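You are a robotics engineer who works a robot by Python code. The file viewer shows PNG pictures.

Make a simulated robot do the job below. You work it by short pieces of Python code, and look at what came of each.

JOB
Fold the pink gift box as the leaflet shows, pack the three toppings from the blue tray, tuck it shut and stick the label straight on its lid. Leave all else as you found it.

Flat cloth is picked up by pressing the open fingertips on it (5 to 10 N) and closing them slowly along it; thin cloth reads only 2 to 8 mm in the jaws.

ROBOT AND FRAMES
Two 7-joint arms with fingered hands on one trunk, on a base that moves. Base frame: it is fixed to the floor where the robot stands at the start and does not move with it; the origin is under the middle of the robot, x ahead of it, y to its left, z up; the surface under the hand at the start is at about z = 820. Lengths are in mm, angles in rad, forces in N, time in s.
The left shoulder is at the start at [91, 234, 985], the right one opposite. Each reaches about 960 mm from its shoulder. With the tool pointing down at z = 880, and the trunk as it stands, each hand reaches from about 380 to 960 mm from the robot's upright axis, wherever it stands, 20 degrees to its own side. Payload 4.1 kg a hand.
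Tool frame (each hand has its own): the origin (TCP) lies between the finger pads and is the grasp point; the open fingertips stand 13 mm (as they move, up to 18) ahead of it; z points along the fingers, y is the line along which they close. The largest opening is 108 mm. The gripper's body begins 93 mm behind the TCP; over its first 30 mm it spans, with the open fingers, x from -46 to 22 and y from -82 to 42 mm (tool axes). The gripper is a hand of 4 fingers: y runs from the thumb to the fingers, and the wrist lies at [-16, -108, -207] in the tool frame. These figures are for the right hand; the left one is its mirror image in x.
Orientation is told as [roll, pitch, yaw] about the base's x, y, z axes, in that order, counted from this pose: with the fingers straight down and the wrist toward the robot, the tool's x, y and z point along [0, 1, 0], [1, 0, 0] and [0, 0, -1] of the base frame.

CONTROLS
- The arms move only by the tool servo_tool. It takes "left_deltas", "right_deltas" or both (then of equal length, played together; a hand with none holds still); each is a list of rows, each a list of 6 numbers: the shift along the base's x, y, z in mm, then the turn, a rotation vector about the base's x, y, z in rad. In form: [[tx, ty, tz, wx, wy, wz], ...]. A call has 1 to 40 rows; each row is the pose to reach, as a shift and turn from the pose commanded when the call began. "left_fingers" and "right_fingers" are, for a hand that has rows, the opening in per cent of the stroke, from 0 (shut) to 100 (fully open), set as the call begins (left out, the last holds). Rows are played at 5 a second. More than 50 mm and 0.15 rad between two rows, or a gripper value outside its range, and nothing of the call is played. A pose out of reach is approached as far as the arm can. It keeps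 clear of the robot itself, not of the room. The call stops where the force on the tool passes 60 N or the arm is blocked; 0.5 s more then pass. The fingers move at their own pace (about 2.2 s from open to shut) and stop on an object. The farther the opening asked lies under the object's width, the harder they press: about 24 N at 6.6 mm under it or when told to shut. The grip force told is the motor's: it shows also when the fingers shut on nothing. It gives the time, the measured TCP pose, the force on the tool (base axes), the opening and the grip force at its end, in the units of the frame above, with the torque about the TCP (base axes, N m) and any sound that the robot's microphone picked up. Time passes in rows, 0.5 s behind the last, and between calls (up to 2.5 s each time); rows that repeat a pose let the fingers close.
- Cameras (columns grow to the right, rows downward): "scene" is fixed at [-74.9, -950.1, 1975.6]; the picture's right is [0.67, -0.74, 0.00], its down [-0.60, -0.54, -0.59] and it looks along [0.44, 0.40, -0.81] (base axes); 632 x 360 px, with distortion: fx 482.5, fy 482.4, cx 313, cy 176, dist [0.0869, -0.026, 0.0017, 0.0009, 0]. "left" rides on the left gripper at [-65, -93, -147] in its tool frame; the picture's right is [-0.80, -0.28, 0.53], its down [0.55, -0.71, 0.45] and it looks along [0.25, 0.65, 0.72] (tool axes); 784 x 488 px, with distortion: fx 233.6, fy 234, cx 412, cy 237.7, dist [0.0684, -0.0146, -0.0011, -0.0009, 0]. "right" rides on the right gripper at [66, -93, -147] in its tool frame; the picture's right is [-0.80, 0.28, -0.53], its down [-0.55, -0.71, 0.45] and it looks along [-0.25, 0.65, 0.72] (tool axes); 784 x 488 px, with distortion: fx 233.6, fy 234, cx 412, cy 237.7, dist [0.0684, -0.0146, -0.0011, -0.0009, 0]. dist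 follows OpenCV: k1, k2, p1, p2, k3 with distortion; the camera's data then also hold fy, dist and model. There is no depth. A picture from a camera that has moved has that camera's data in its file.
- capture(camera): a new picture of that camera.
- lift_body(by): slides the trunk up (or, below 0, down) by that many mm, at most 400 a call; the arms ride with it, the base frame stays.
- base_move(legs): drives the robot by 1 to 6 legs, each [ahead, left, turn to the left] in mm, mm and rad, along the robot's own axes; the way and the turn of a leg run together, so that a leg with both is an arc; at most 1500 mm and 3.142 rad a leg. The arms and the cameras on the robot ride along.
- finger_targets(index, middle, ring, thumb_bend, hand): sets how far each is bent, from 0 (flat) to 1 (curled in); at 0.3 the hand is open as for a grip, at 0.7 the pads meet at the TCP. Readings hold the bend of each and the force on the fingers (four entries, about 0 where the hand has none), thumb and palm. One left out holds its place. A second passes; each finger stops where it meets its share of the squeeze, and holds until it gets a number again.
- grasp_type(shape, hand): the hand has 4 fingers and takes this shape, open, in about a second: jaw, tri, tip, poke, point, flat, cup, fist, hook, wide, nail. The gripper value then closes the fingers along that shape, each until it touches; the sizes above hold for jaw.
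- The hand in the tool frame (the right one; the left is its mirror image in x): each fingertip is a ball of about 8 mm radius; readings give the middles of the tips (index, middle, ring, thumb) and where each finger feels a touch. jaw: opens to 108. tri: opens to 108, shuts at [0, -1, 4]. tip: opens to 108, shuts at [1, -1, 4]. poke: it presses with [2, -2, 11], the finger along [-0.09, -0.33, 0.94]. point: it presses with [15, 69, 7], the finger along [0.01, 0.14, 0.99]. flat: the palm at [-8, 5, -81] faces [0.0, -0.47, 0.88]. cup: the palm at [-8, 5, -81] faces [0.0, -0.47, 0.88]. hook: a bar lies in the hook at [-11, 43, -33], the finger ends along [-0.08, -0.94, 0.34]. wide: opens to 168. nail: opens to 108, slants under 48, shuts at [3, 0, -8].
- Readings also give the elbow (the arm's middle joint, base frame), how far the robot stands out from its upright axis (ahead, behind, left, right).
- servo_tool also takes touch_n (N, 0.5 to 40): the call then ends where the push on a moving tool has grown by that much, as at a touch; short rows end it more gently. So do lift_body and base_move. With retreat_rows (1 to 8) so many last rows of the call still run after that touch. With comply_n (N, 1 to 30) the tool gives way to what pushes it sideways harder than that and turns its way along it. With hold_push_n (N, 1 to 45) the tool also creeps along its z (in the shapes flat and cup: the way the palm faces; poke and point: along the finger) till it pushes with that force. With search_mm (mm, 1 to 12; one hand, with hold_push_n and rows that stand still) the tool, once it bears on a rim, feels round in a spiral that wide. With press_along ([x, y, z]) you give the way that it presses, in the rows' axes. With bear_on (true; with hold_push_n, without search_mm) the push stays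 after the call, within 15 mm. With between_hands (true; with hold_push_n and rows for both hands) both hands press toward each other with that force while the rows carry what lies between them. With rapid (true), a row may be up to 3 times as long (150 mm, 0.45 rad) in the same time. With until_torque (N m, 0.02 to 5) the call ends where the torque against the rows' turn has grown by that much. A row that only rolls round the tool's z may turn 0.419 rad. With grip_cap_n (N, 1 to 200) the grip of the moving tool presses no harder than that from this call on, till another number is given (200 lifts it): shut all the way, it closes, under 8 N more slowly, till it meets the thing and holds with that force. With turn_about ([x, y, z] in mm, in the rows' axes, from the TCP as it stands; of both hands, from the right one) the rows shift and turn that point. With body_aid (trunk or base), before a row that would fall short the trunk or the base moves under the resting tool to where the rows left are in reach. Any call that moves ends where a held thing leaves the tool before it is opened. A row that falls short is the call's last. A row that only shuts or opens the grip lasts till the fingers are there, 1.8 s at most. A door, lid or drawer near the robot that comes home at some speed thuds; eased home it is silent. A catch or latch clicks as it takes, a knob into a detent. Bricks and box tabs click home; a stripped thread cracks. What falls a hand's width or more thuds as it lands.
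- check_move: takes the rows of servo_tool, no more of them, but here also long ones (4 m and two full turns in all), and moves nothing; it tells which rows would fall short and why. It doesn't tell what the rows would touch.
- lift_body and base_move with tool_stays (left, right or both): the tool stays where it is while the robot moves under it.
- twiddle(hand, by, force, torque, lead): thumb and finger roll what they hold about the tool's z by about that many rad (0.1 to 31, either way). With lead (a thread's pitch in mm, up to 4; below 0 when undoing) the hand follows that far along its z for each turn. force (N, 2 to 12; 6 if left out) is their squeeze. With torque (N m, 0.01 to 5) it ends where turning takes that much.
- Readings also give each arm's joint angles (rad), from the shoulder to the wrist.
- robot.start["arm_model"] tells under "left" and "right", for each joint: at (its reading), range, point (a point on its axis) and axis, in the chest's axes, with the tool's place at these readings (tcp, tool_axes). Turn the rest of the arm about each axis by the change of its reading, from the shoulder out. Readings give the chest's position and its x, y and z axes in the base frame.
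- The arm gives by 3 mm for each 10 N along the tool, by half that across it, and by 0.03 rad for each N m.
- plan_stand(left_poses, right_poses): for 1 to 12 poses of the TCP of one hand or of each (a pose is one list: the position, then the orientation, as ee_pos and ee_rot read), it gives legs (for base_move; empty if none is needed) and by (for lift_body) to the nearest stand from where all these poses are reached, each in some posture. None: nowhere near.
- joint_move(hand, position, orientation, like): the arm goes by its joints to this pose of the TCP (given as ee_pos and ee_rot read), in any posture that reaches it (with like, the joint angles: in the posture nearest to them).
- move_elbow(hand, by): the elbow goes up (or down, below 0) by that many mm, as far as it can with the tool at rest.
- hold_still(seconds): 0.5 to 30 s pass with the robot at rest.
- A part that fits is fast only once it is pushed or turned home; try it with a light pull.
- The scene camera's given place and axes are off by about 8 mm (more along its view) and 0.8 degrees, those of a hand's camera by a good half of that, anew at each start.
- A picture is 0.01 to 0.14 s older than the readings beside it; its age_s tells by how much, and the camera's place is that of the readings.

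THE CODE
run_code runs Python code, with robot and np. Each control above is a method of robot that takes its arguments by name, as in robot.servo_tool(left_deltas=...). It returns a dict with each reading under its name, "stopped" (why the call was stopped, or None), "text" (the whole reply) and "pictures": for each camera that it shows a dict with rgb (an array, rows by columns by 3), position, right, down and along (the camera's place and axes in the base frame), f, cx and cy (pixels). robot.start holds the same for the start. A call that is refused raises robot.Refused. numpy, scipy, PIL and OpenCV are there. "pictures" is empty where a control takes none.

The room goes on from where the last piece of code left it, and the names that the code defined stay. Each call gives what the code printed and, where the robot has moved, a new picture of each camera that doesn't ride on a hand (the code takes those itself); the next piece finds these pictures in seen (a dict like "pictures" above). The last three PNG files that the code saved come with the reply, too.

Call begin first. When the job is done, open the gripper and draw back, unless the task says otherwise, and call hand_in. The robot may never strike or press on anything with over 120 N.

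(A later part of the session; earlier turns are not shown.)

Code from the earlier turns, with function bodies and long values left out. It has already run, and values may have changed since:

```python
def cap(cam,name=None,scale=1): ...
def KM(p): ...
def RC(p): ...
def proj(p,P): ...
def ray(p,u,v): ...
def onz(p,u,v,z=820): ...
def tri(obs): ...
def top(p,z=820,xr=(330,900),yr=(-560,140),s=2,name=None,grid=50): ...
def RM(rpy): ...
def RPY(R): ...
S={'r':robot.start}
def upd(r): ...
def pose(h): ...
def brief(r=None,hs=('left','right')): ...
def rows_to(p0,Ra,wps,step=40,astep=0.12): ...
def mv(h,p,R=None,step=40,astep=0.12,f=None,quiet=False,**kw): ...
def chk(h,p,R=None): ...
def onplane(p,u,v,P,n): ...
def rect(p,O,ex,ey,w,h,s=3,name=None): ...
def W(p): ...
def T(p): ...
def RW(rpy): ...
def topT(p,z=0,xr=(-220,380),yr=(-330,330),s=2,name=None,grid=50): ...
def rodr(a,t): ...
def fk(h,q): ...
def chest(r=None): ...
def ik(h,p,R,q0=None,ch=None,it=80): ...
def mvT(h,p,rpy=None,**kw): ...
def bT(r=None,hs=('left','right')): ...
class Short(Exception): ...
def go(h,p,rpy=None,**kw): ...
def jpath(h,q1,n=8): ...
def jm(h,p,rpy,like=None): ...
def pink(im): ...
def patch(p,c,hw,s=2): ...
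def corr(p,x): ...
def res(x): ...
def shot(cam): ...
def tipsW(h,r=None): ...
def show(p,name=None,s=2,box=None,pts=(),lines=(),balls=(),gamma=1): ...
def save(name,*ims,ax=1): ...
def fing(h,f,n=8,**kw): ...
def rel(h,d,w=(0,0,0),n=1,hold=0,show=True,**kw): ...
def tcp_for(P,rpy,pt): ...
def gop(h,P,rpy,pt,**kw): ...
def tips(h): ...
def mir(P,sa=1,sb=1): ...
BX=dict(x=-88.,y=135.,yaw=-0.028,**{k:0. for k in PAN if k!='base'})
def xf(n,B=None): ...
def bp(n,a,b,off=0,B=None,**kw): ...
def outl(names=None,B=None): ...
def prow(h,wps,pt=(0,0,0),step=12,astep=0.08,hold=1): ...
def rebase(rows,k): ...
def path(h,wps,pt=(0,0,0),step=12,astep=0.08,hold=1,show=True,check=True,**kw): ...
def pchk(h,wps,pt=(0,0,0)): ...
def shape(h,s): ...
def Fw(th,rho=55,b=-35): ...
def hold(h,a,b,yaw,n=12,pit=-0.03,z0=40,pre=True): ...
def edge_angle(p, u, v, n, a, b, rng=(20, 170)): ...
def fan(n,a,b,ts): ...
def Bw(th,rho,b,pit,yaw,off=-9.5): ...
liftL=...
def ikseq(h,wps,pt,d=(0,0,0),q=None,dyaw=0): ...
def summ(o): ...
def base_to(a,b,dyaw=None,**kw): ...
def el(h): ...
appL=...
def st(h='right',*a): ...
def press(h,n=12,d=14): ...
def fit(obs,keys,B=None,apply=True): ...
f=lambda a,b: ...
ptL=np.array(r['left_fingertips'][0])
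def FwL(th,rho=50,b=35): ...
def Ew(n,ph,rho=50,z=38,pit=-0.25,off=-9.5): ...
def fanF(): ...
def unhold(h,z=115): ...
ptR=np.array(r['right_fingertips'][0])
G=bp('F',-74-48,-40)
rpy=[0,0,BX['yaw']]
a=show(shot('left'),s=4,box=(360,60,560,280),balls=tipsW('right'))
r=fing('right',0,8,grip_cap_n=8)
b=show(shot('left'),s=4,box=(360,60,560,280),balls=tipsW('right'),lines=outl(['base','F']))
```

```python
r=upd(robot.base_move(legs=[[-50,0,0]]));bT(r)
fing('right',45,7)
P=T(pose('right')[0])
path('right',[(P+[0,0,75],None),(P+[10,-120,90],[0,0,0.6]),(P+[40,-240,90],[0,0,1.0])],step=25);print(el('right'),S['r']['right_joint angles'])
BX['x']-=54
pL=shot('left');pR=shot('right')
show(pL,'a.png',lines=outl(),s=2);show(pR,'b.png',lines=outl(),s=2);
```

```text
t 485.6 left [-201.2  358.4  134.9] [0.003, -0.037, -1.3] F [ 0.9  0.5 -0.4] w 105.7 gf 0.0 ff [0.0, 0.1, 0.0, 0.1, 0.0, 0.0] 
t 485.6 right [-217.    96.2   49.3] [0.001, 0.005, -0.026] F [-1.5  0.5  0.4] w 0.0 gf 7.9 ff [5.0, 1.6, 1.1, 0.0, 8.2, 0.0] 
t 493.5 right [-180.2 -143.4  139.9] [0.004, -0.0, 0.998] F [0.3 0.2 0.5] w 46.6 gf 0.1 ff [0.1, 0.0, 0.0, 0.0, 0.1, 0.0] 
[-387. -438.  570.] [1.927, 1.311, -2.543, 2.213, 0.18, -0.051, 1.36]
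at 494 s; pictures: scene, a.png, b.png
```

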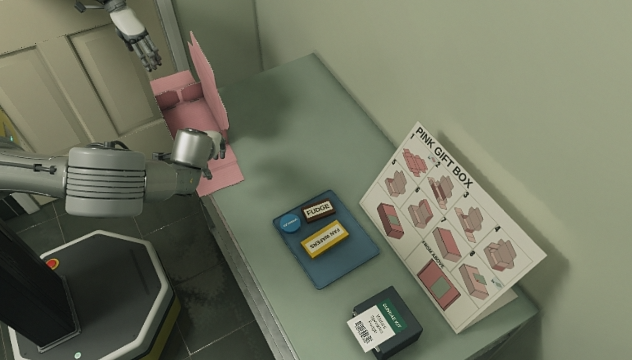

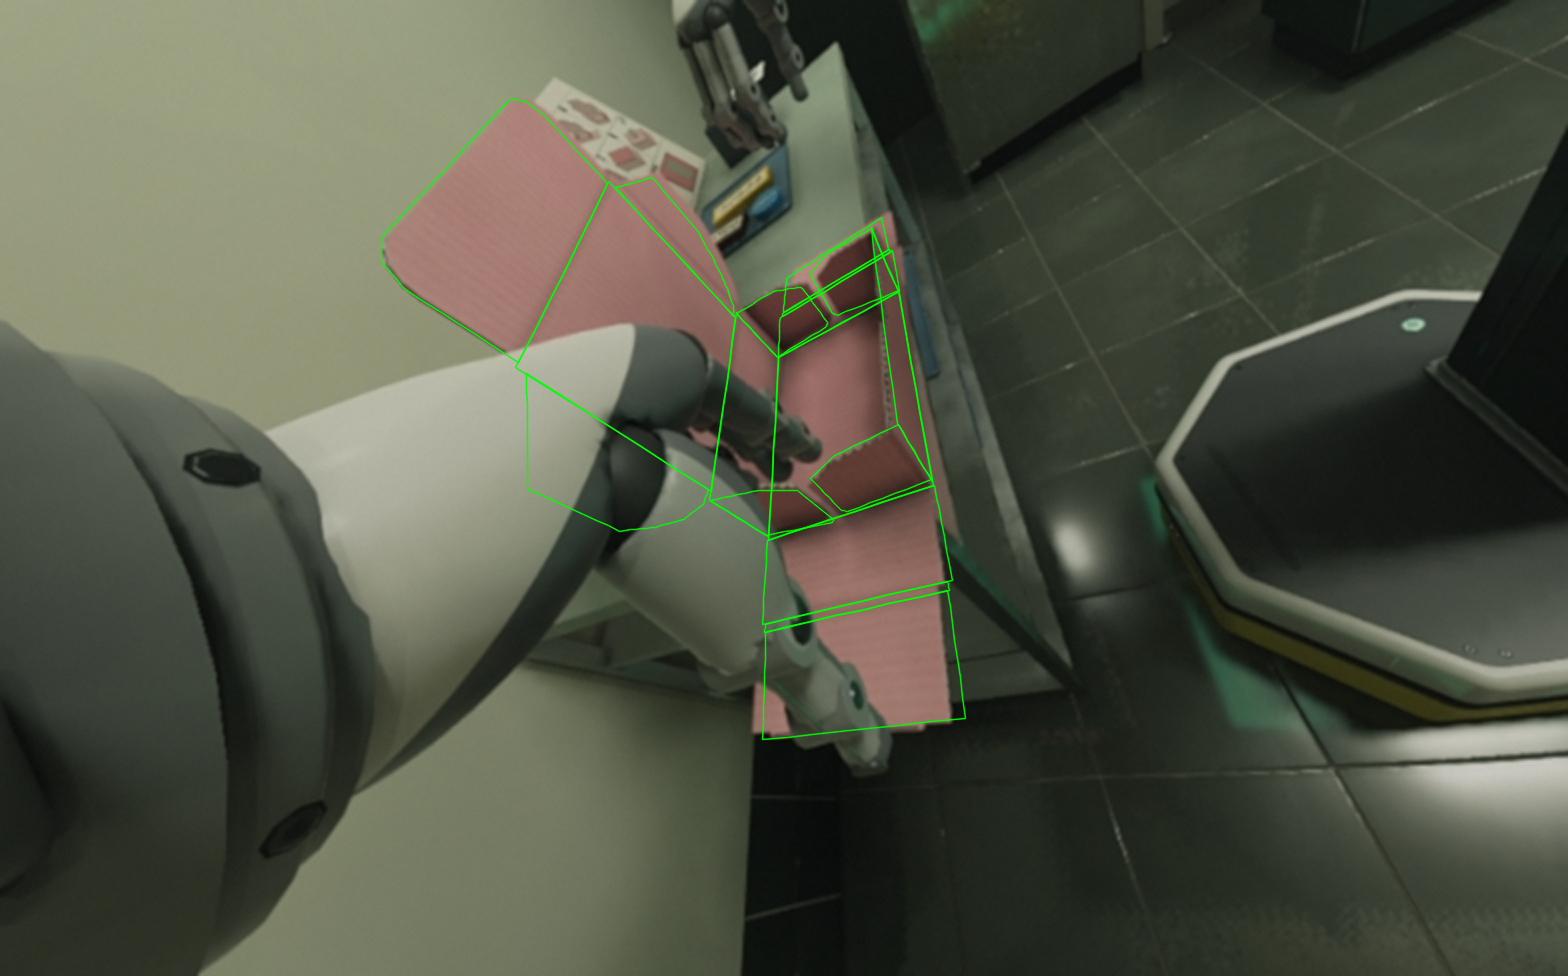

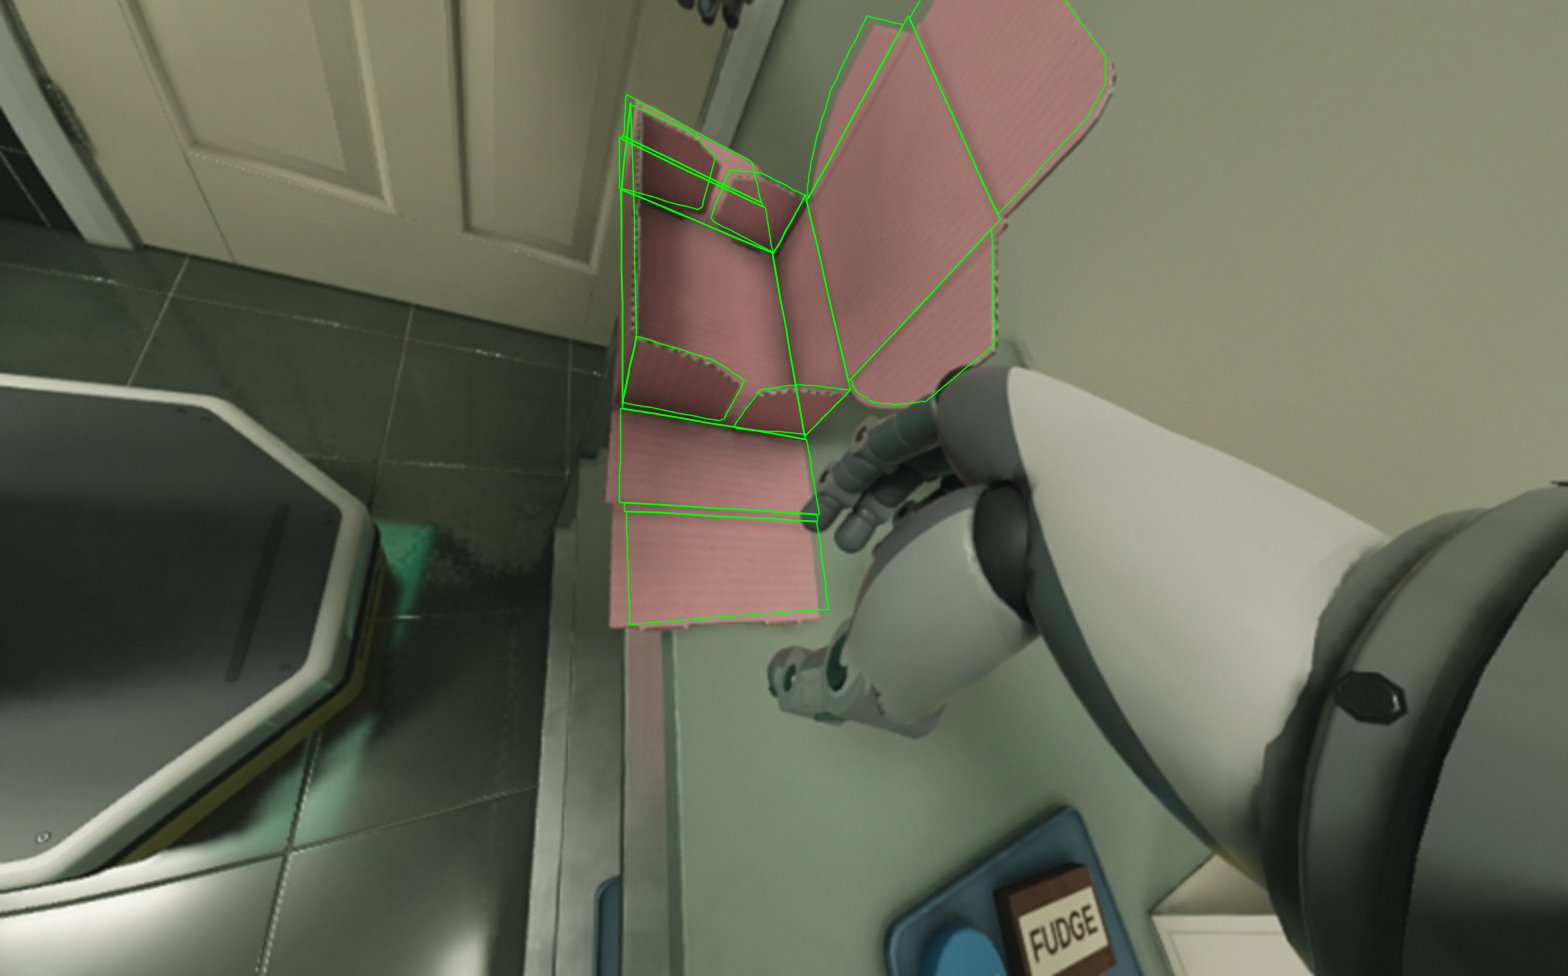

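```python
fit([(pR,2,'iR',-68,-261,610,627),(pR,2,'iR',68,-261,819,620),(pL,2,'iL',-68,261,951,720),(pL,2,'iL',68,261,753,733),(pL,2,'iR',-68,-261,892,211)],['x','y','yaw'])
path('right',[([-140,-300,210],[0,0,1.0])],step=30)
q,e_,pts=ik('right',W([-140,-300,210]),RW([0,0,1.0]),q0=[0.5,1.0,-0.1,2.0,1.4,-1.4,-0.1]);print(q,e_);jpath('right',q,6)
```

```text
{'x': -143.241, 'y': 132.186, 'yaw': -0.063} res [-0.4 -0.7 -0.9 -1.6 -0.3 -0.9  0.2 -1.  -1.6  0.4]
t 495.8 right [-137.9 -299.5  208.2] [-0.002, -0.004, 0.999] F [-0.3  0.4  0.5] w 46.6 gf 0.1 ff [0.0, 0.0, 0.1, 0.0, 0.0, 0.1] 
[ 0.41  1.12 -0.01  2.03  1.59 -1.49 -0.33] 0.000292259641372339
0.0 [-141. -298.  210.] [[-484.0, -497.0, 555.0], [-187.0, -398.0, 416.0]]
0.2 [-132. -246.  208.] [[-443.0, -491.0, 524.0], [-152.0, -339.0, 422.0]]
0.4 [-127. -206.  208.] [[-416.0, -489.0, 472.0], [-135.0, -297.0, 424.0]]
0.6 [-123. -193.  212.] [[-410.0, -490.0, 407.0], [-133.0, -288.0, 426.0]]
0.8 [-122. -222.  216.] [[-431.0, -494.0, 336.0], [-146.0, -323.0, 426.0]]
1.0 [-140. -300.  210.] [[-481.0, -496.0, 270.0], [-185.0, -400.0, 417.0]]
at 496 s; pictures: scene
```

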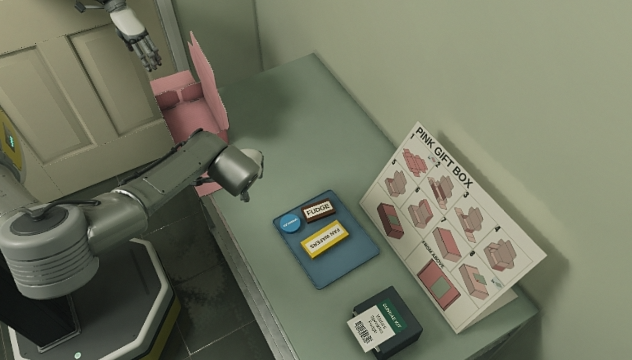

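```python
jm('right',[-140,-300,210],[0,0,1.0],q)
shape('right','point')
P=bp('base',-8,5)
path('left',[([P[0]-10,P[1]+60,125],[0,-0.03,-1.45]),([P[0],P[1],115],[0,-0.03,-1.5]),([P[0],P[1],40],None)],step=25,show=False)
hold('left',-8,5,-1.43,n=12,pre=False);print(el('left'))
ptR=np.array(S['r']['right_fingertips'][0]);print(ptR)
def Sw(side,th,a=-60,rho=60,pit=-1.0,yaw=0.4,off=-9.5):
    s=1 if side=='L' else -1
    return (bp('o'+side,a,s*(115+rho),off,dict(BX,**{'o'+side:th})),[0,pit,yaw+BX['yaw']])
P0=Sw('R',0)[0]
appR=[([-280,-140,110],[0,-0.6,0.6]),(P0+[-55,-20,-22],[0,-1.0,0.45]),(P0+[0,0,-20],[0,-1.0,0.4+BX['yaw']])]
liftR=[Sw('R',0),Sw('R',15),Sw('R',30,-58),Sw('R',45,-55,pit=-0.95),Sw('R',60,-50,pit=-0.85,yaw=0.5),Sw('R',75,-45,pit=-0.7,yaw=0.65),Sw('R',90,-40,pit=-0.6,yaw=0.8)]
print(P0);pchk('right',appR+liftR,ptR);print(summ(ikseq('right',appR+liftR,ptR)))
```

```text
t 499.8 right [-141.1 -300.5  210.8] [-0.004, 0.001, 1.0] F [-0.4  0.3 -0.1] w 46.6 gf 0.1 ff [0.0, 0.0, 0.0, 0.0, 0.0, 0.1] 
[0.4, 1.126, -0.005, 2.049, 1.588, -1.484, -0.314] [-485.49 -498.69  273.  ]
t 510.1 left [-152.2  136.6   13.4] [0.003, -0.035, -1.495] F [-3.2  2.8 12.7] w 103.3 gf 0.2 ff [0.1, 6.8, 0.0, 0.0, 6.5, 0.0] 
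[-332.  537.  263.]
[14.9 67.9 -0.4]
[-214.22  -38.66   -8.  ]
every row is in reach
right fingertips at the last pose, as now bent (base frame): [[352.0, -86.0, 881.0], [275.0, -150.0, 889.0], [275.0, -168.0, 892.0], [313.0, -109.0, 885.0]]
err 0.001 elbow [-797. -461.   50.][-644. -197.  214.] q4 1.81..2.49 q6 -0.54
at 510 s; pictures: scene
```

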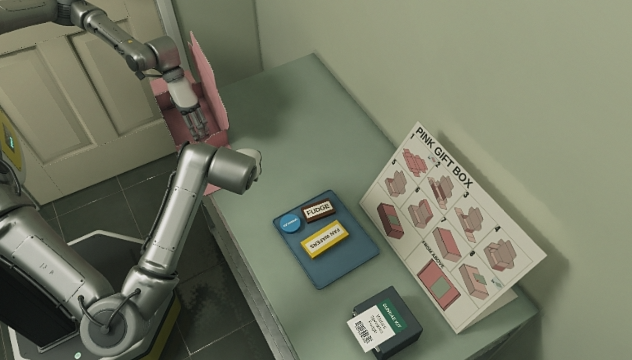

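```python
path('right',appR[:2],ptR,step=25,astep=0.1);path('right',appR[2:],ptR,step=8,touch_n=3);st('right')
for w in liftR:
    path('right',[w],ptR,step=6,show=False,hold=1,check=False);st('right')
BX['oR']=90;BX.update(eFR=90,eBR=90)
show(shot('left'),'a.png',lines=outl(),s=1.6);show(shot('right'),'b.png',lines=outl(),s=1.6);
```

```text
t 515.2 right [-296.3  -87.7  -86.3] [0.0, -0.997, 0.448] F [-0.1  0.8  0.4] w 103.8 gf 0.0 ff [0.1, 0.0, 0.1, 0.0, 0.0, 0.0] 
t 518.0 right [-242.2  -63.9  -86.9] [0.004, -1.0, 0.341] F [1.2 0.9 0. ] w 103.8 gf 0.0 ff [0.1, 0.1, 0.1, 0.0, 0.0, 0.0] 
[-213.  -38.  -30.] [0.1, 0.1, 0.1, 0.0, 0.0, 0.0] [1.2 0.9 0. ] None el [-771. -214.   52.]
[-215.  -38.   -8.] [0.7, 0.1, 0.1, 0.0, 0.0, 0.1] [-0.3 -0.1 -0.1] [[14.3, 72.3, -22.1], None, None, None] el [-780. -205.   49.]
[-215.  -41.    5.] [2.0, 0.0, 0.0, 0.0, 0.0, 0.0] [ 0.1  0.4 -1. ] [[15.9, 70.8, -20.4], None, None, None] el [-782. -213.   54.]
[-211.  -36.   24.] [1.7, 0.0, 0.0, 0.0, 0.1, 0.0] [-0.  -0.5 -1.7] [[18.9, 71.2, -20.3], None, None, None] el [-785. -209.   52.]
[-209.  -27.   37.] [1.9, 0.1, 0.0, 0.0, 0.0, 0.0] [-0.6 -1.3 -1.7] [[20.3, 70.7, -20.5], None, None, None] el [-786. -195.   53.]
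[-204.  -18.   49.] [2.0, 0.1, 0.0, 0.0, 0.0, 0.0] [ 0.3 -0.5 -1.2] [[19.7, 73.9, -2.9], None, None, None] el [-766. -242.   53.]
[-195.   -4.   55.] [1.7, 0.1, 0.0, 0.0, 0.1, 0.0] [ 0.7 -1.2 -1.9] [[19.9, 73.5, 5.5], None, None, None] el [-715. -314.   58.]
[-192.    8.   61.] [2.9, 0.0, 0.0, 0.0, 0.0, 0.0] [-0.7 -2.8 -0.8] [[18.4, 73.3, 6.6], None, None, None] el [-653. -368.   78.]
at 527 s; pictures: scene, a.png, b.png
```

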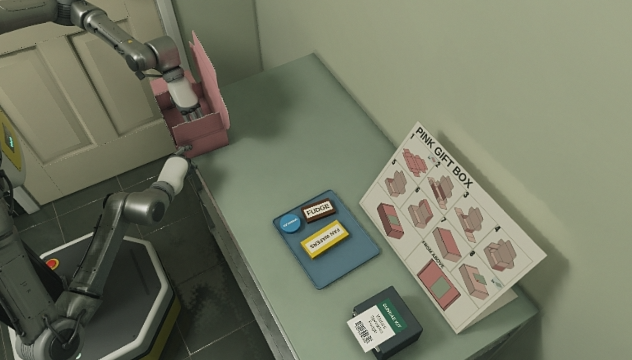

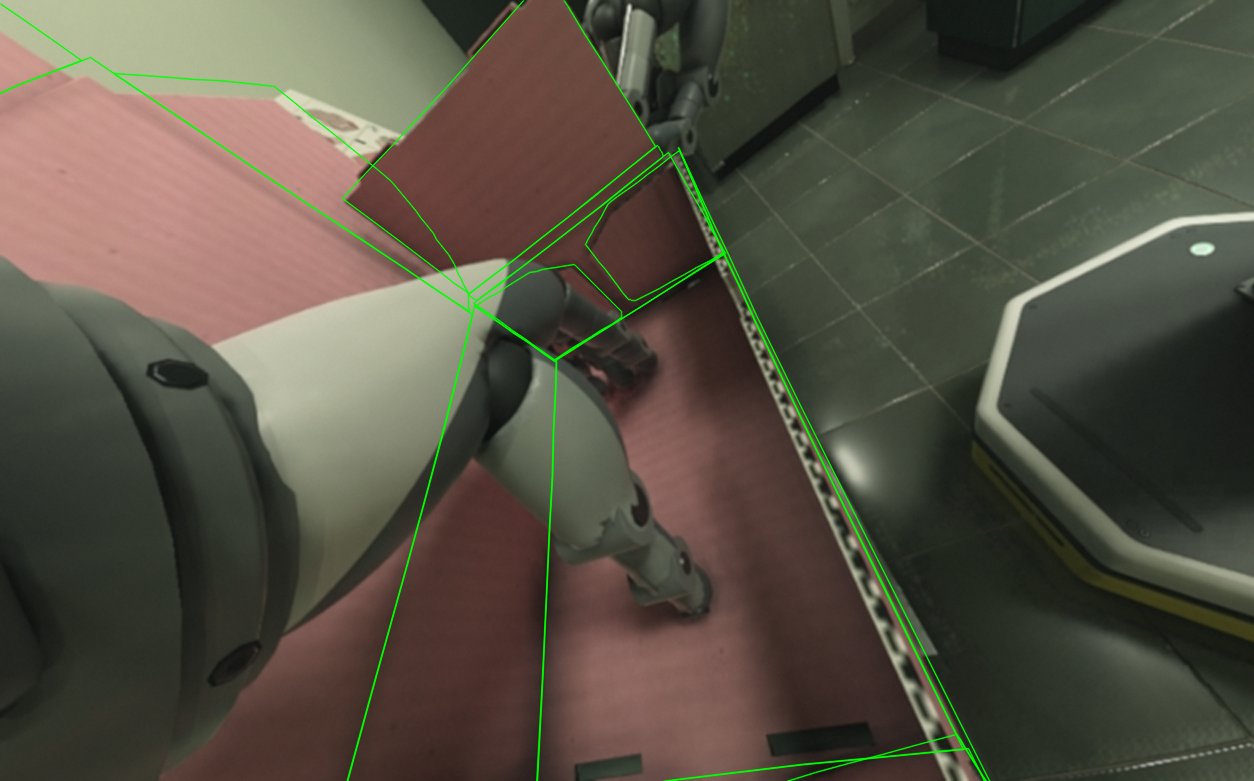

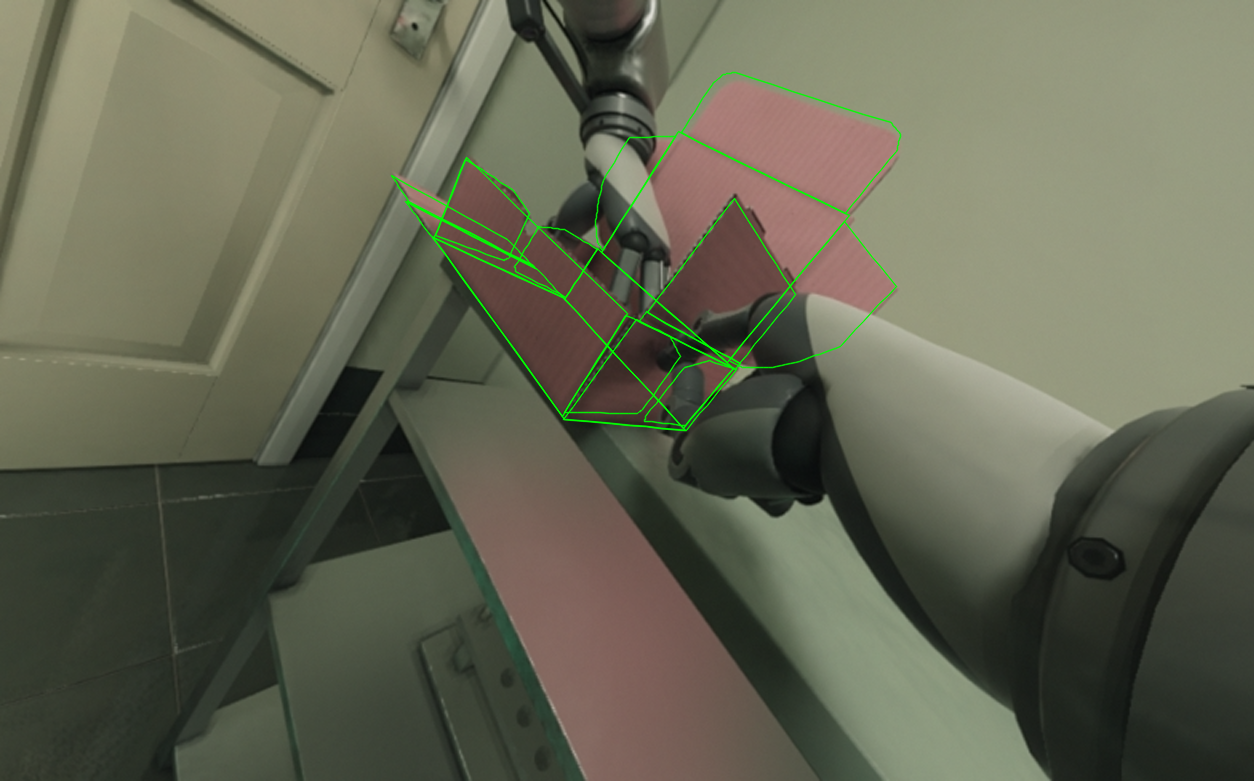

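```python
path('right',[Sw('R',75,-45,pit=-0.6,yaw=0.8),Sw('R',60,-50,pit=-0.6,yaw=0.7),Sw('R',45,-60,pit=-0.6,yaw=0.7),(bp('base',-130,-175,45),[0,-0.5,0.7]),(bp('base',-130,-190,170),[0,-0.1,1.1])],ptR,step=12,astep=0.1,show=False);st('right')
unhold('left');path('left',[(bp('base',-60,230,135),[0,-0.03,-1.3])],step=30,show=False);print(el('left'))
shape('left','point')
shape('right','jaw');r=fing('right',50,7);print(r['right_fingertips'])
BX.update(oR=58,eFR=85,eBR=85)
pL=shot('left');show(pL,'a.png',lines=outl(),s=2)
ptL=np.array(S['r']['left_fingertips'][0]);print(ptL)
P0=Sw('L',0)[0]
appL=[([-270,380,110],[0,-0.5,-0.7]),(P0+[-55,20,-22],[0,-1.0,-0.45]),(P0+[0,0,-20],[0,-1.0,-0.4+BX['yaw']])]
liftL=[Sw('L',0,yaw=-0.4),Sw('L',15,yaw=-0.4),Sw('L',30,-58,yaw=-0.4),Sw('L',45,-55,pit=-0.95,yaw=-0.4),Sw('L',60,-50,pit=-0.85,yaw=-0.5),Sw('L',75,-45,pit=-0.7,yaw=-0.65),Sw('L',90,-40,pit=-0.6,yaw=-0.8)]
print(P0);pchk('left',appL+liftL,ptL);print(summ(ikseq('left',appL+liftL,ptL)))
```

```text
Traceback (most recent call last):
  File "code68", line 2, in <module>
    path('right',[Sw('R',75,-45,pit=-0.6,yaw=0.8),Sw('R',60,-50,pit=-0.6,yaw=0.7),Sw('R',45,-60,pit=-0.6,yaw=0.7),(bp('base',-130,-175,45),[0,-0.5,0.7]),(bp('base',-130,-190,170),[0,-0.1,1.1])],ptR,step=12,astep=0.1,show=False);st('right')
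    ~~~~^^^^^^^^^^^^^^^^^^^^^^^^^^^^^^^^^^^^^^^^^^^^^^^^^^^^^^^^^^^^^^^^^^^^^^^^^^^^^^^^^^^^^^^^^^^^^^^^^^^^^^^^^^^^^^^^^^^^^^^^^^^^^^^^^^^^^^^^^^^^^^^^^^^^^^^^^^^^^^^^^^^^^^^^^^^^^^^^^^^^^^^^^^^^^^^^^^^^^^^^^^^^^^^^^^^^^^^^^^^
  File "code29", line 47, in path
    if 'every row is in reach' not in t: raise Short(t)
                                         ^^^^^^^^^^^^^^
Short: right hand would fall short: row 23, 24 (row 23: joint 3, 4 at its end (1 is at the shoulder); short by 7.0 mm and 0.017 rad; another posture of the arm reaches the last pose; with body_aid the robot looks for a place from which the rows are in reach)
right fingertips at the last pose, as now bent (base frame): [[244.0, -116.0, 991.0], [206.0, -190.0, 1044.0], [214.0, -205.0, 1050.0], [221.0, -143.0, 1016.0]]
at 527 s; pictures: scene
```

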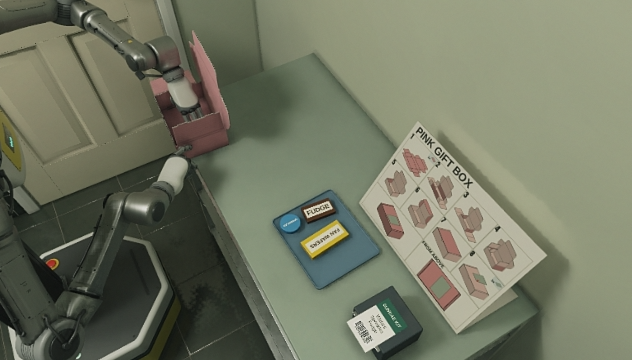

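```python
path('right',[Sw('R',75,-45,pit=-0.6,yaw=0.8),Sw('R',60,-50,pit=-0.6,yaw=0.8),Sw('R',45,-60,pit=-0.55,yaw=0.8),(bp('base',-70,-240,55),[0,-0.45,0.95]),(bp('base',-40,-250,170),[0,-0.1,1.3])],ptR,step=12,astep=0.1,show=False);st('right')
unhold('left');path('left',[(bp('base',-60,230,135),[0,-0.03,-1.3])],step=30,show=False);print(el('left'))
shape('left','point')
shape('right','jaw');r=fing('right',50,7);print(r['right_fingertips'])
BX.update(oR=58,eFR=85,eBR=85)
pL=shot('left');show(pL,'a.png',lines=outl(),s=2)
ptL=np.array(S['r']['left_fingertips'][0]);print(ptL)
P0=Sw('L',0)[0]
appL=[([-240,380,110],[0,-0.5,-0.8]),(P0+[-45,30,-22],[0,-1.0,-0.6]),(P0+[0,0,-20],[0,-1.0,-0.5+BX['yaw']])]
liftL=[Sw('L',0,yaw=-0.5),Sw('L',15,yaw=-0.5),Sw('L',30,-58,yaw=-0.5),Sw('L',45,-55,pit=-0.95,yaw=-0.5),Sw('L',60,-50,pit=-0.85,yaw=-0.5),Sw('L',75,-45,pit=-0.7,yaw=-0.65),Sw('L',90,-40,pit=-0.6,yaw=-0.8)]
print(P0);pchk('left',appL+liftL,ptL);print(summ(ikseq('left',appL+liftL,ptL)))
```

```text
[-197. -114.  170.] [0.0, 0.0, 0.0, 0.0, 0.0, 0.1] [0.2 0.6 0.3] None el [-481. -524.  439.]
[-483.  673.  410.]
[[9.5, 34.5, 4.5], [-9.8, 34.6, 4.1], [-26.8, 34.8, -0.1], [-3.0, -35.4, 2.6]]
[-15.4  66.9   0.9]
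[-192.02  310.64   -8.  ]
every row is in reach
left fingertips at the last pose, as now bent (base frame): [[443.0, 145.0, 881.0], [430.0, 244.0, 889.0], [442.0, 256.0, 894.0], [430.0, 187.0, 887.0]]
err 0.001 elbow [-752.  445.   52.][-528.  688.  333.] q4 1.78..2.31 q6 -0.82
at 545 s; pictures: scene, a.png
```

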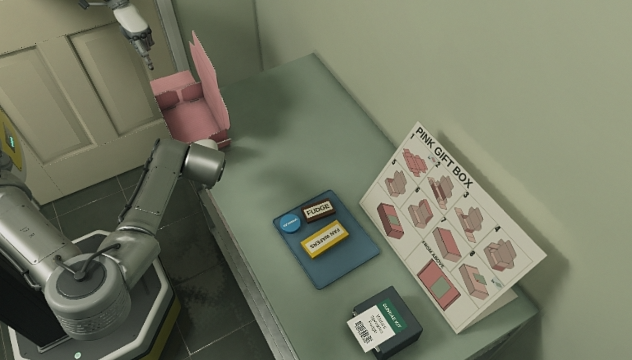

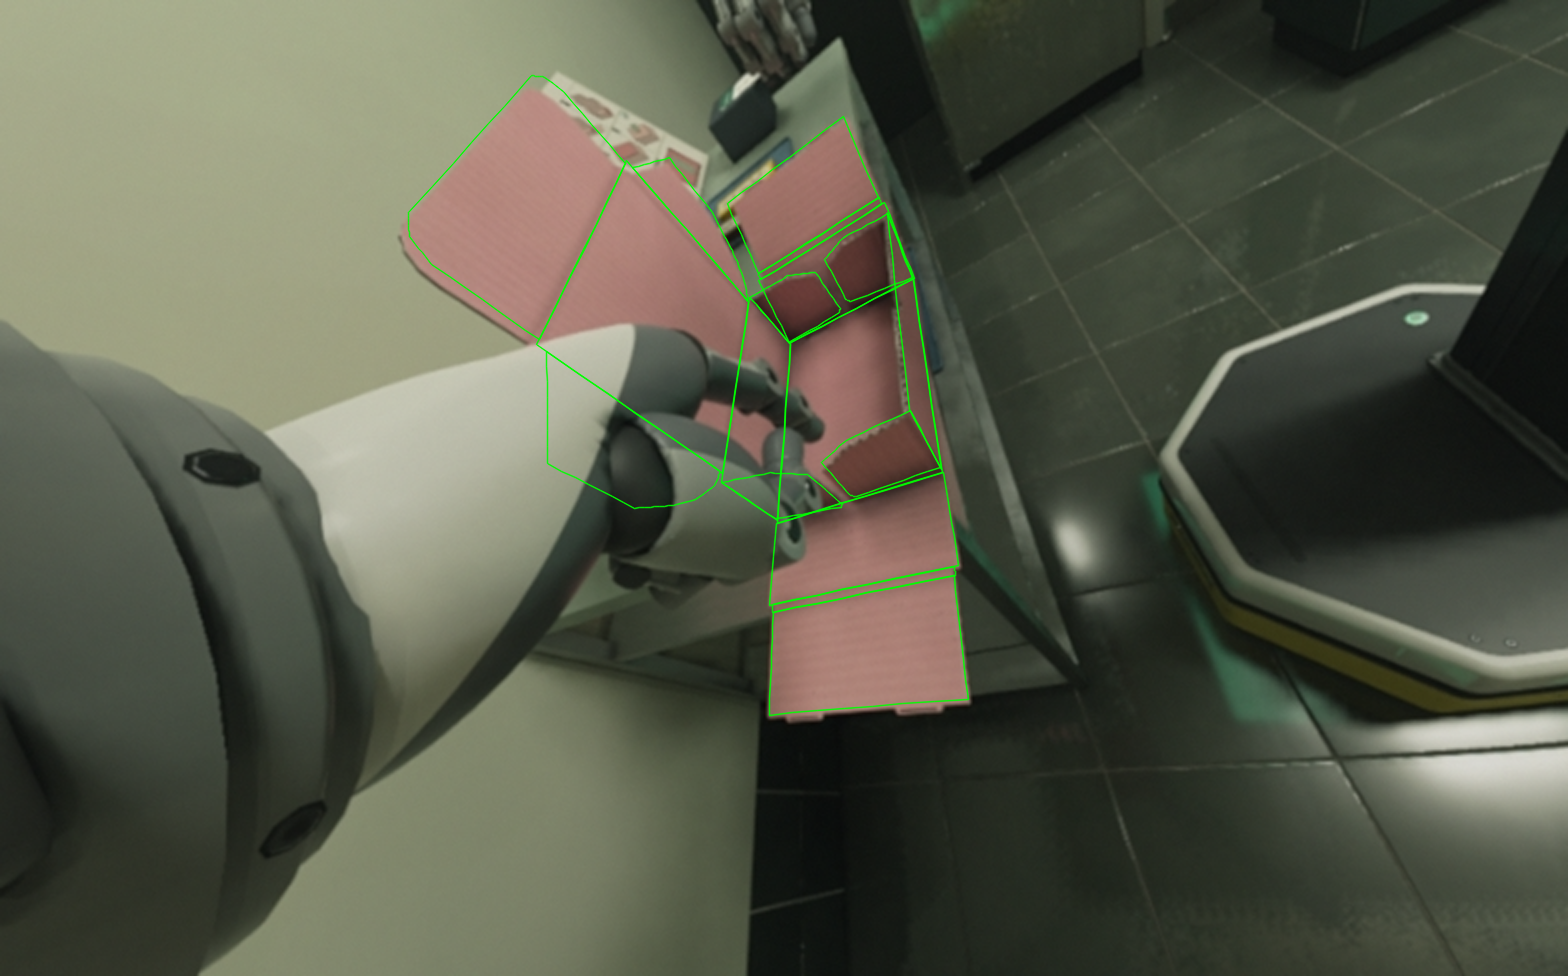

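```python
base_to(-695,15,None,tool_stays='both');print(el('left'),el('right'))
r=upd(robot.move_elbow(hand='left',by=-160));r=upd(robot.move_elbow(hand='right',by=-160));print(el('left'),el('right'),r['left_joint angles'],r['right_joint angles'])
P=bp('base',-6,-42)
path('right',[(bp('base',-30,-150,175),[0,-0.03,1.35]),([P[0],P[1],150],[0,-0.03,1.4]),([P[0],P[1],40],None)],step=25,show=False)
hold('right',-6,-42,1.46,n=12,pre=False);print(tips('right'),el('right'))
pchk('left',appL+liftL,ptL);print(summ(ikseq('left',appL+liftL,ptL)))
pL=shot('left');show(pL,'a.png',lines=outl(),s=1.6);
```

```text
t 546.8 left [-187.5  365.1  137.7] [0.002, -0.031, -1.302] F [0.1 0.3 0.3] w 103.8 gf 0.1 ff [0.0, 0.0, 0.0, 0.0, 0.0, 0.0] 
t 546.8 right [-202.2 -181.4  162.6] [0.01, -0.1, 1.299] F [-0.5 -0.6 -0.4] w 53.7 gf 0.0 ff [0.0, 0.1, 0.0, 0.0, 0.0, 0.0] 
base [-696.09   17.32] 0.0010000000000000009
[-510.  622.  424.] [-440. -569.  412.]
[-520.  598.  266.] [-460. -546.  263.] [0.29, 1.166, -0.117, 2.084, 1.724, -1.356, -0.648] [0.49, 1.091, -0.387, 2.337, 1.524, -1.192, -0.222]
t 557.6 right [-153.    91.    16.6] [-0.002, -0.017, 1.4] F [ 1.2  0.2 13.7] w 53.9 gf 0.1 ff [0.0, 0.0, 0.1, 0.1, 13.0, 0.0] 
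[[-156.45  126.63   12.67]
 [-137.41  123.45   13.11]
 [-119.11  120.21   17.44]
 [-156.02   55.61   13.4 ]] [-323. -318.  169.]
every row is in reach
left fingertips at the last pose, as now bent (base frame): [[442.0, 143.0, 882.0], [429.0, 242.0, 890.0], [442.0, 254.0, 894.0], [429.0, 185.0, 887.0]]
err 0.000 elbow [-738.  374.   45.][-660.  562.  194.] q4 1.68..2.17 q6 -1.02
at 558 s; pictures: scene, a.png
```

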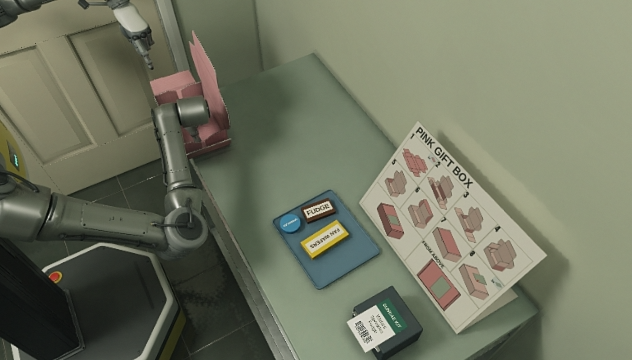

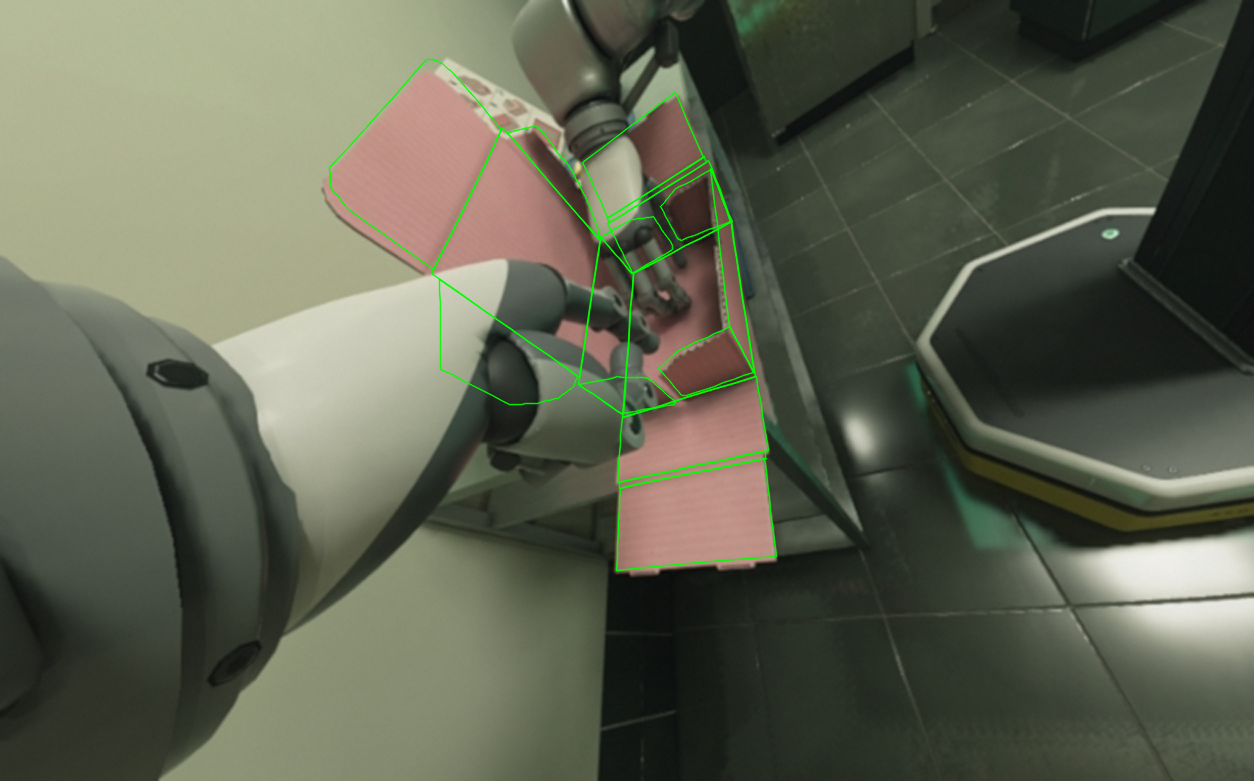

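```python
rel('right',[0,0,8],n=2,show=False)
hold('right',-6,-42,1.46,n=14,pre=False,pit=0.025)
path('left',appL[:2],ptL,step=25,astep=0.1);path('left',appL[2:],ptL,step=8,touch_n=3);st('left')
for w in liftL:
    path('left',[w],ptL,step=6,show=False,hold=1,check=False);st('left')
BX['oL']=90;BX.update(eFL=90,eBL=90)
show(shot('left'),'a.png',lines=outl(),s=1.6);show(shot('right'),'b.png',lines=outl(),s=1.6);bT(hs=('right',))
```

```text
t 562.9 right [-152.5   91.    15.4] [0.0, 0.008, 1.399] F [-0.6 -2.7 14. ] w 53.4 gf 0.1 ff [10.3, 3.8, 0.1, 0.1, 0.1, 0.0] 
t 566.9 left [-258.2  373.1  -85.9] [0.001, -1.002, -0.601] F [-0.1 -0.7  0.1] w 103.8 gf 0.1 ff [0.0, 0.0, 0.0, 0.1, 0.0, 0.0] 
t 569.5 left [-217.4  343.   -81.8] [-0.009, -1.003, -0.556] F [-0.4 -1.2 -0.9] w 103.8 gf 0.0 ff [0.0, 0.0, 0.1, 0.1, 0.0, 0.1] 
[-194.  311.  -26.] [0.0, 0.0, 0.1, 0.1, 0.0, 0.1] [-0.4 -1.2 -0.9] None el [-711.  359.   40.]
[-190.  310.   -7.] [0.5, 0.0, 0.0, 0.0, 0.0, 0.0] [-0.4 -0.1 -0.7] [[-15.0, 70.7, -24.8], None, None, None] el [-715.  364.   45.]
[-191.  313.    6.] [1.9, 0.1, 0.0, 0.1, 0.0, 0.0] [-0.3  1.  -2.2] [[-17.8, 71.4, -21.9], None, None, None] el [-719.  367.   45.]
[-192.  308.   25.] [1.9, 0.0, 0.0, 0.0, 0.0, 0.1] [ 0.6  0.9 -1.3] [[-18.3, 71.8, -18.9], None, None, None] el [-724.  372.   48.]
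[-187.  299.   39.] [1.7, 0.1, 0.1, 0.1, 0.0, 0.0] [-0.5  1.2 -2. ] [[-20.7, 74.2, -3.3], None, None, None] el [-732.  381.   58.]
[-185.  289.   48.] [2.0, 0.0, 0.0, 0.1, 0.0, 0.1] [ 0.1  2.4 -1.4] [[-19.4, 73.9, -1.8], None, None, None] el [-742.  411.   70.]
[-180.  276.   57.] [1.9, 0.1, 0.0, 0.1, 0.1, 0.1] [-0.4  2.  -0.8] [[-19.5, 72.8, 5.9], None, None, None] el [-703.  465.   92.]
[-174.  259.   64.] [2.9, 0.0, 0.0, 0.1, 0.0, 0.0] [ 0.2  3.1 -0.3] [[-19.2, 73.0, 6.1], None, None, None] el [-665.  498.  111.]
t 577.9 right [-151.9   92.9   16. ] [-0.006, 0.008, 1.399] F [-0.1  1.2 13.5] w 54.7 gf 0.0 ff [2.8, 10.4, 0.1, 0.0, 0.0, 0.1]
at 578 s; pictures: scene, a.png, b.png
```

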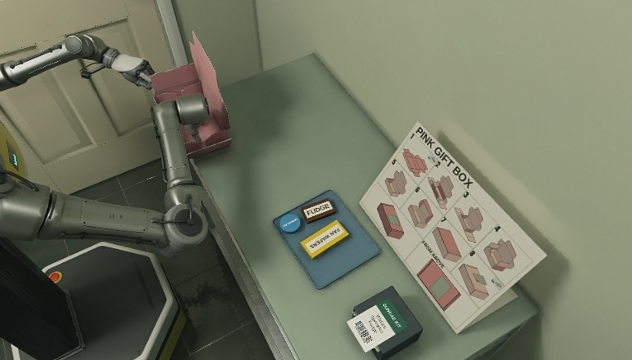

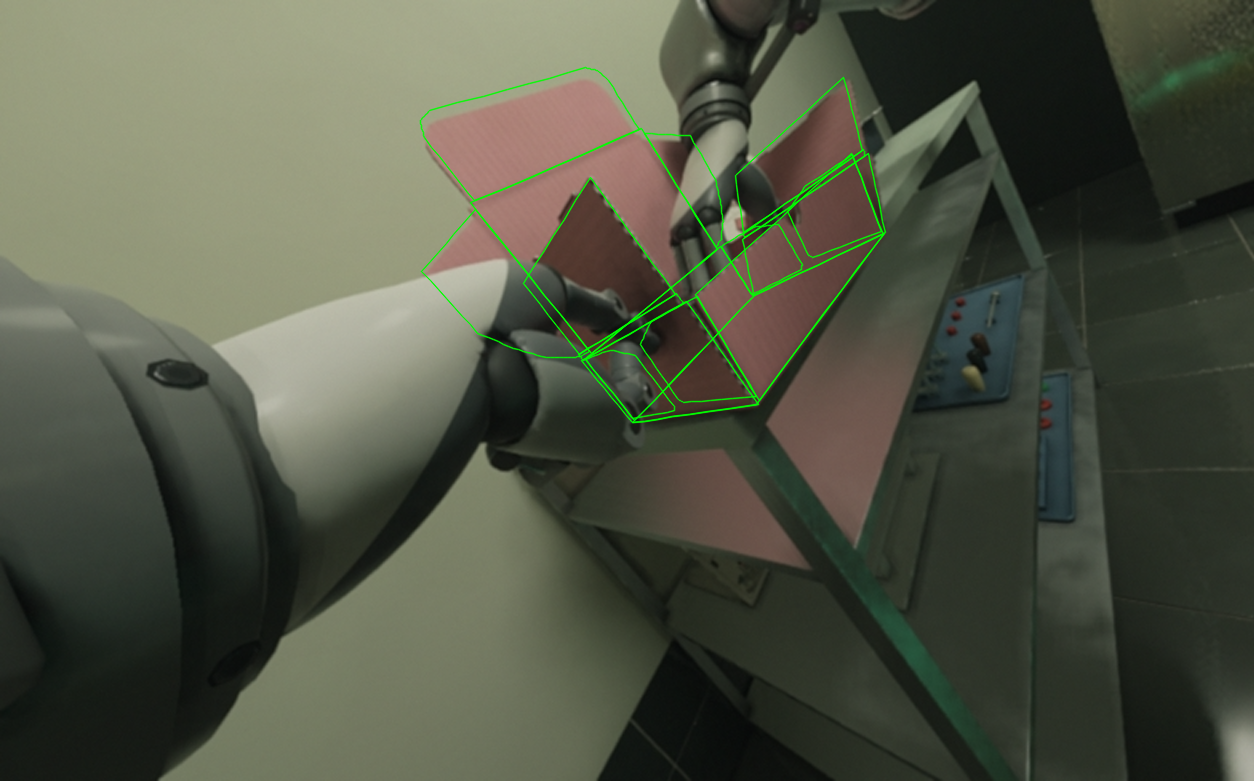

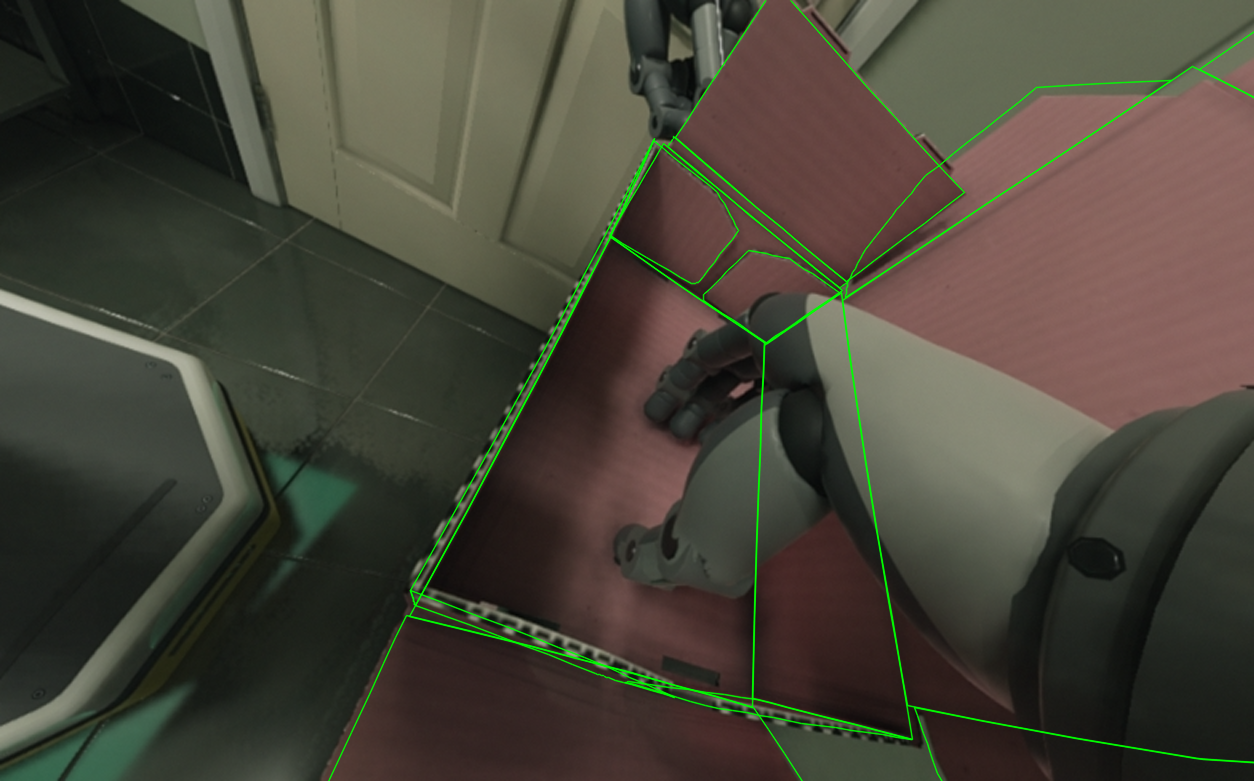

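```python
path('left',[Sw('L',75,-45,pit=-0.6,yaw=-0.8),Sw('L',60,-50,pit=-0.6,yaw=-0.8),Sw('L',45,-55,pit=-0.6,yaw=-0.9),(bp('base',-40,260,70),[0,-0.6,-1.2])],ptL,step=12,astep=0.1,show=False);st('left')
shape('left','jaw');r=fing('left',48,7,grip_cap_n=15);print(r['left_fingertips'])
def Rl(side,th,ps,pit,f=48,rho=45,a=0):
    s=1 if side=='L' else -1
    P=bp('i'+side,a,s*(192+rho),-9.5,dict(BX,**{'o'+side:th,'s'+side:ps/2,'i'+side:ps/2}))
    rpy=[0,pit,-s*np.pi/2+BX['yaw']]
    return (tcp_for(P,rpy,[10*s,8.5+0.525*f,4.2]),rpy)
seq=[Rl('L',48,0,-0.8),Rl('L',60,0,-0.8),Rl('L',75,0,-0.75),Rl('L',90,0,-0.7),Rl('L',90,30,-0.65),Rl('L',90,60,-0.58),Rl('L',90,90,-0.5)]
pchk('left',seq+[Rl('L',90,180,0,9)]);print(summ(ikseq('left',seq,(0,0,0))))
path('left',[(seq[0][0]+[0,25,0],seq[0][1]),seq[0]],step=15,astep=0.1,show=False);st('left')
for w in seq[1:5]:
    path('left',[w],step=6,show=False,hold=1,check=False);st('left')
BX.update(sL=15,iL=15)
show(shot('left'),'a.png',lines=outl(),s=1.6);show(shot('right'),'b.png',lines=outl(['oL','sL','iL','eFL','eBL']),s=3,box=(300,0,700,280));bT(hs=('right',))
```

```text
[-163.  395.   72.] [0.0, 0.0, 0.0, 0.0, 0.0, 0.1] [0.4 0.  0.7] None el [-566.  546.  162.]
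[[-9.8, 34.2, 5.0], [9.9, 33.1, 4.0], [27.1, 34.4, 0.9], [3.0, -33.7, 2.7]]
every row is in reach
left fingertips at the last pose, as now bent (base frame): [[444.0, 95.0, 846.0], [462.0, 88.0, 847.0], [477.0, 81.0, 850.0], [480.0, 154.0, 849.0]]
err 0.000 elbow [-455.  496.  156.][-439.  507.  172.] q4 1.16..1.73 q6 -1.81
[-153.  337.   86.] [0.0, 0.0, 0.0, 0.0, 0.0, 0.0] [0.6 1.  0.4] None el [-444.  504.  173.]
[-151.  316.  101.] [0.1, 0.3, 0.0, 0.1, 0.0, 0.0] [-0.  -0.5  0. ] None el [-449.  500.  166.]
[-153.  290.  118.] [0.1, 0.5, 0.0, 0.0, 0.0, 0.0] [0.5 0.2 0. ] [None, [9.9, 54.8, -3.2], None, None] el [-456.  503.  167.]
[-156.  255.  126.] [0.1, 0.5, 0.0, 0.1, 0.0, 0.0] [-0.   1.5 -0.4] [None, [10.1, 52.5, -2.4], None, None] el [-458.  502.  160.]
[-155.  234.  120.] [2.1, 0.1, 0.1, 0.0, 0.0, 0.0] [-0.1  1.6  0.7] [[-6.2, 34.2, 12.4], None, None, None] el [-456.  500.  159.]
t 594.2 right [-150.6   92.1   16.2] [-0.005, 0.005, 1.396] F [-1.1  1.2 14.3] w 54.0 gf 0.0 ff [1.9, 12.3, 0.1, 0.0, 0.0, 0.0]
at 594 s; pictures: scene, a.png, b.png
```

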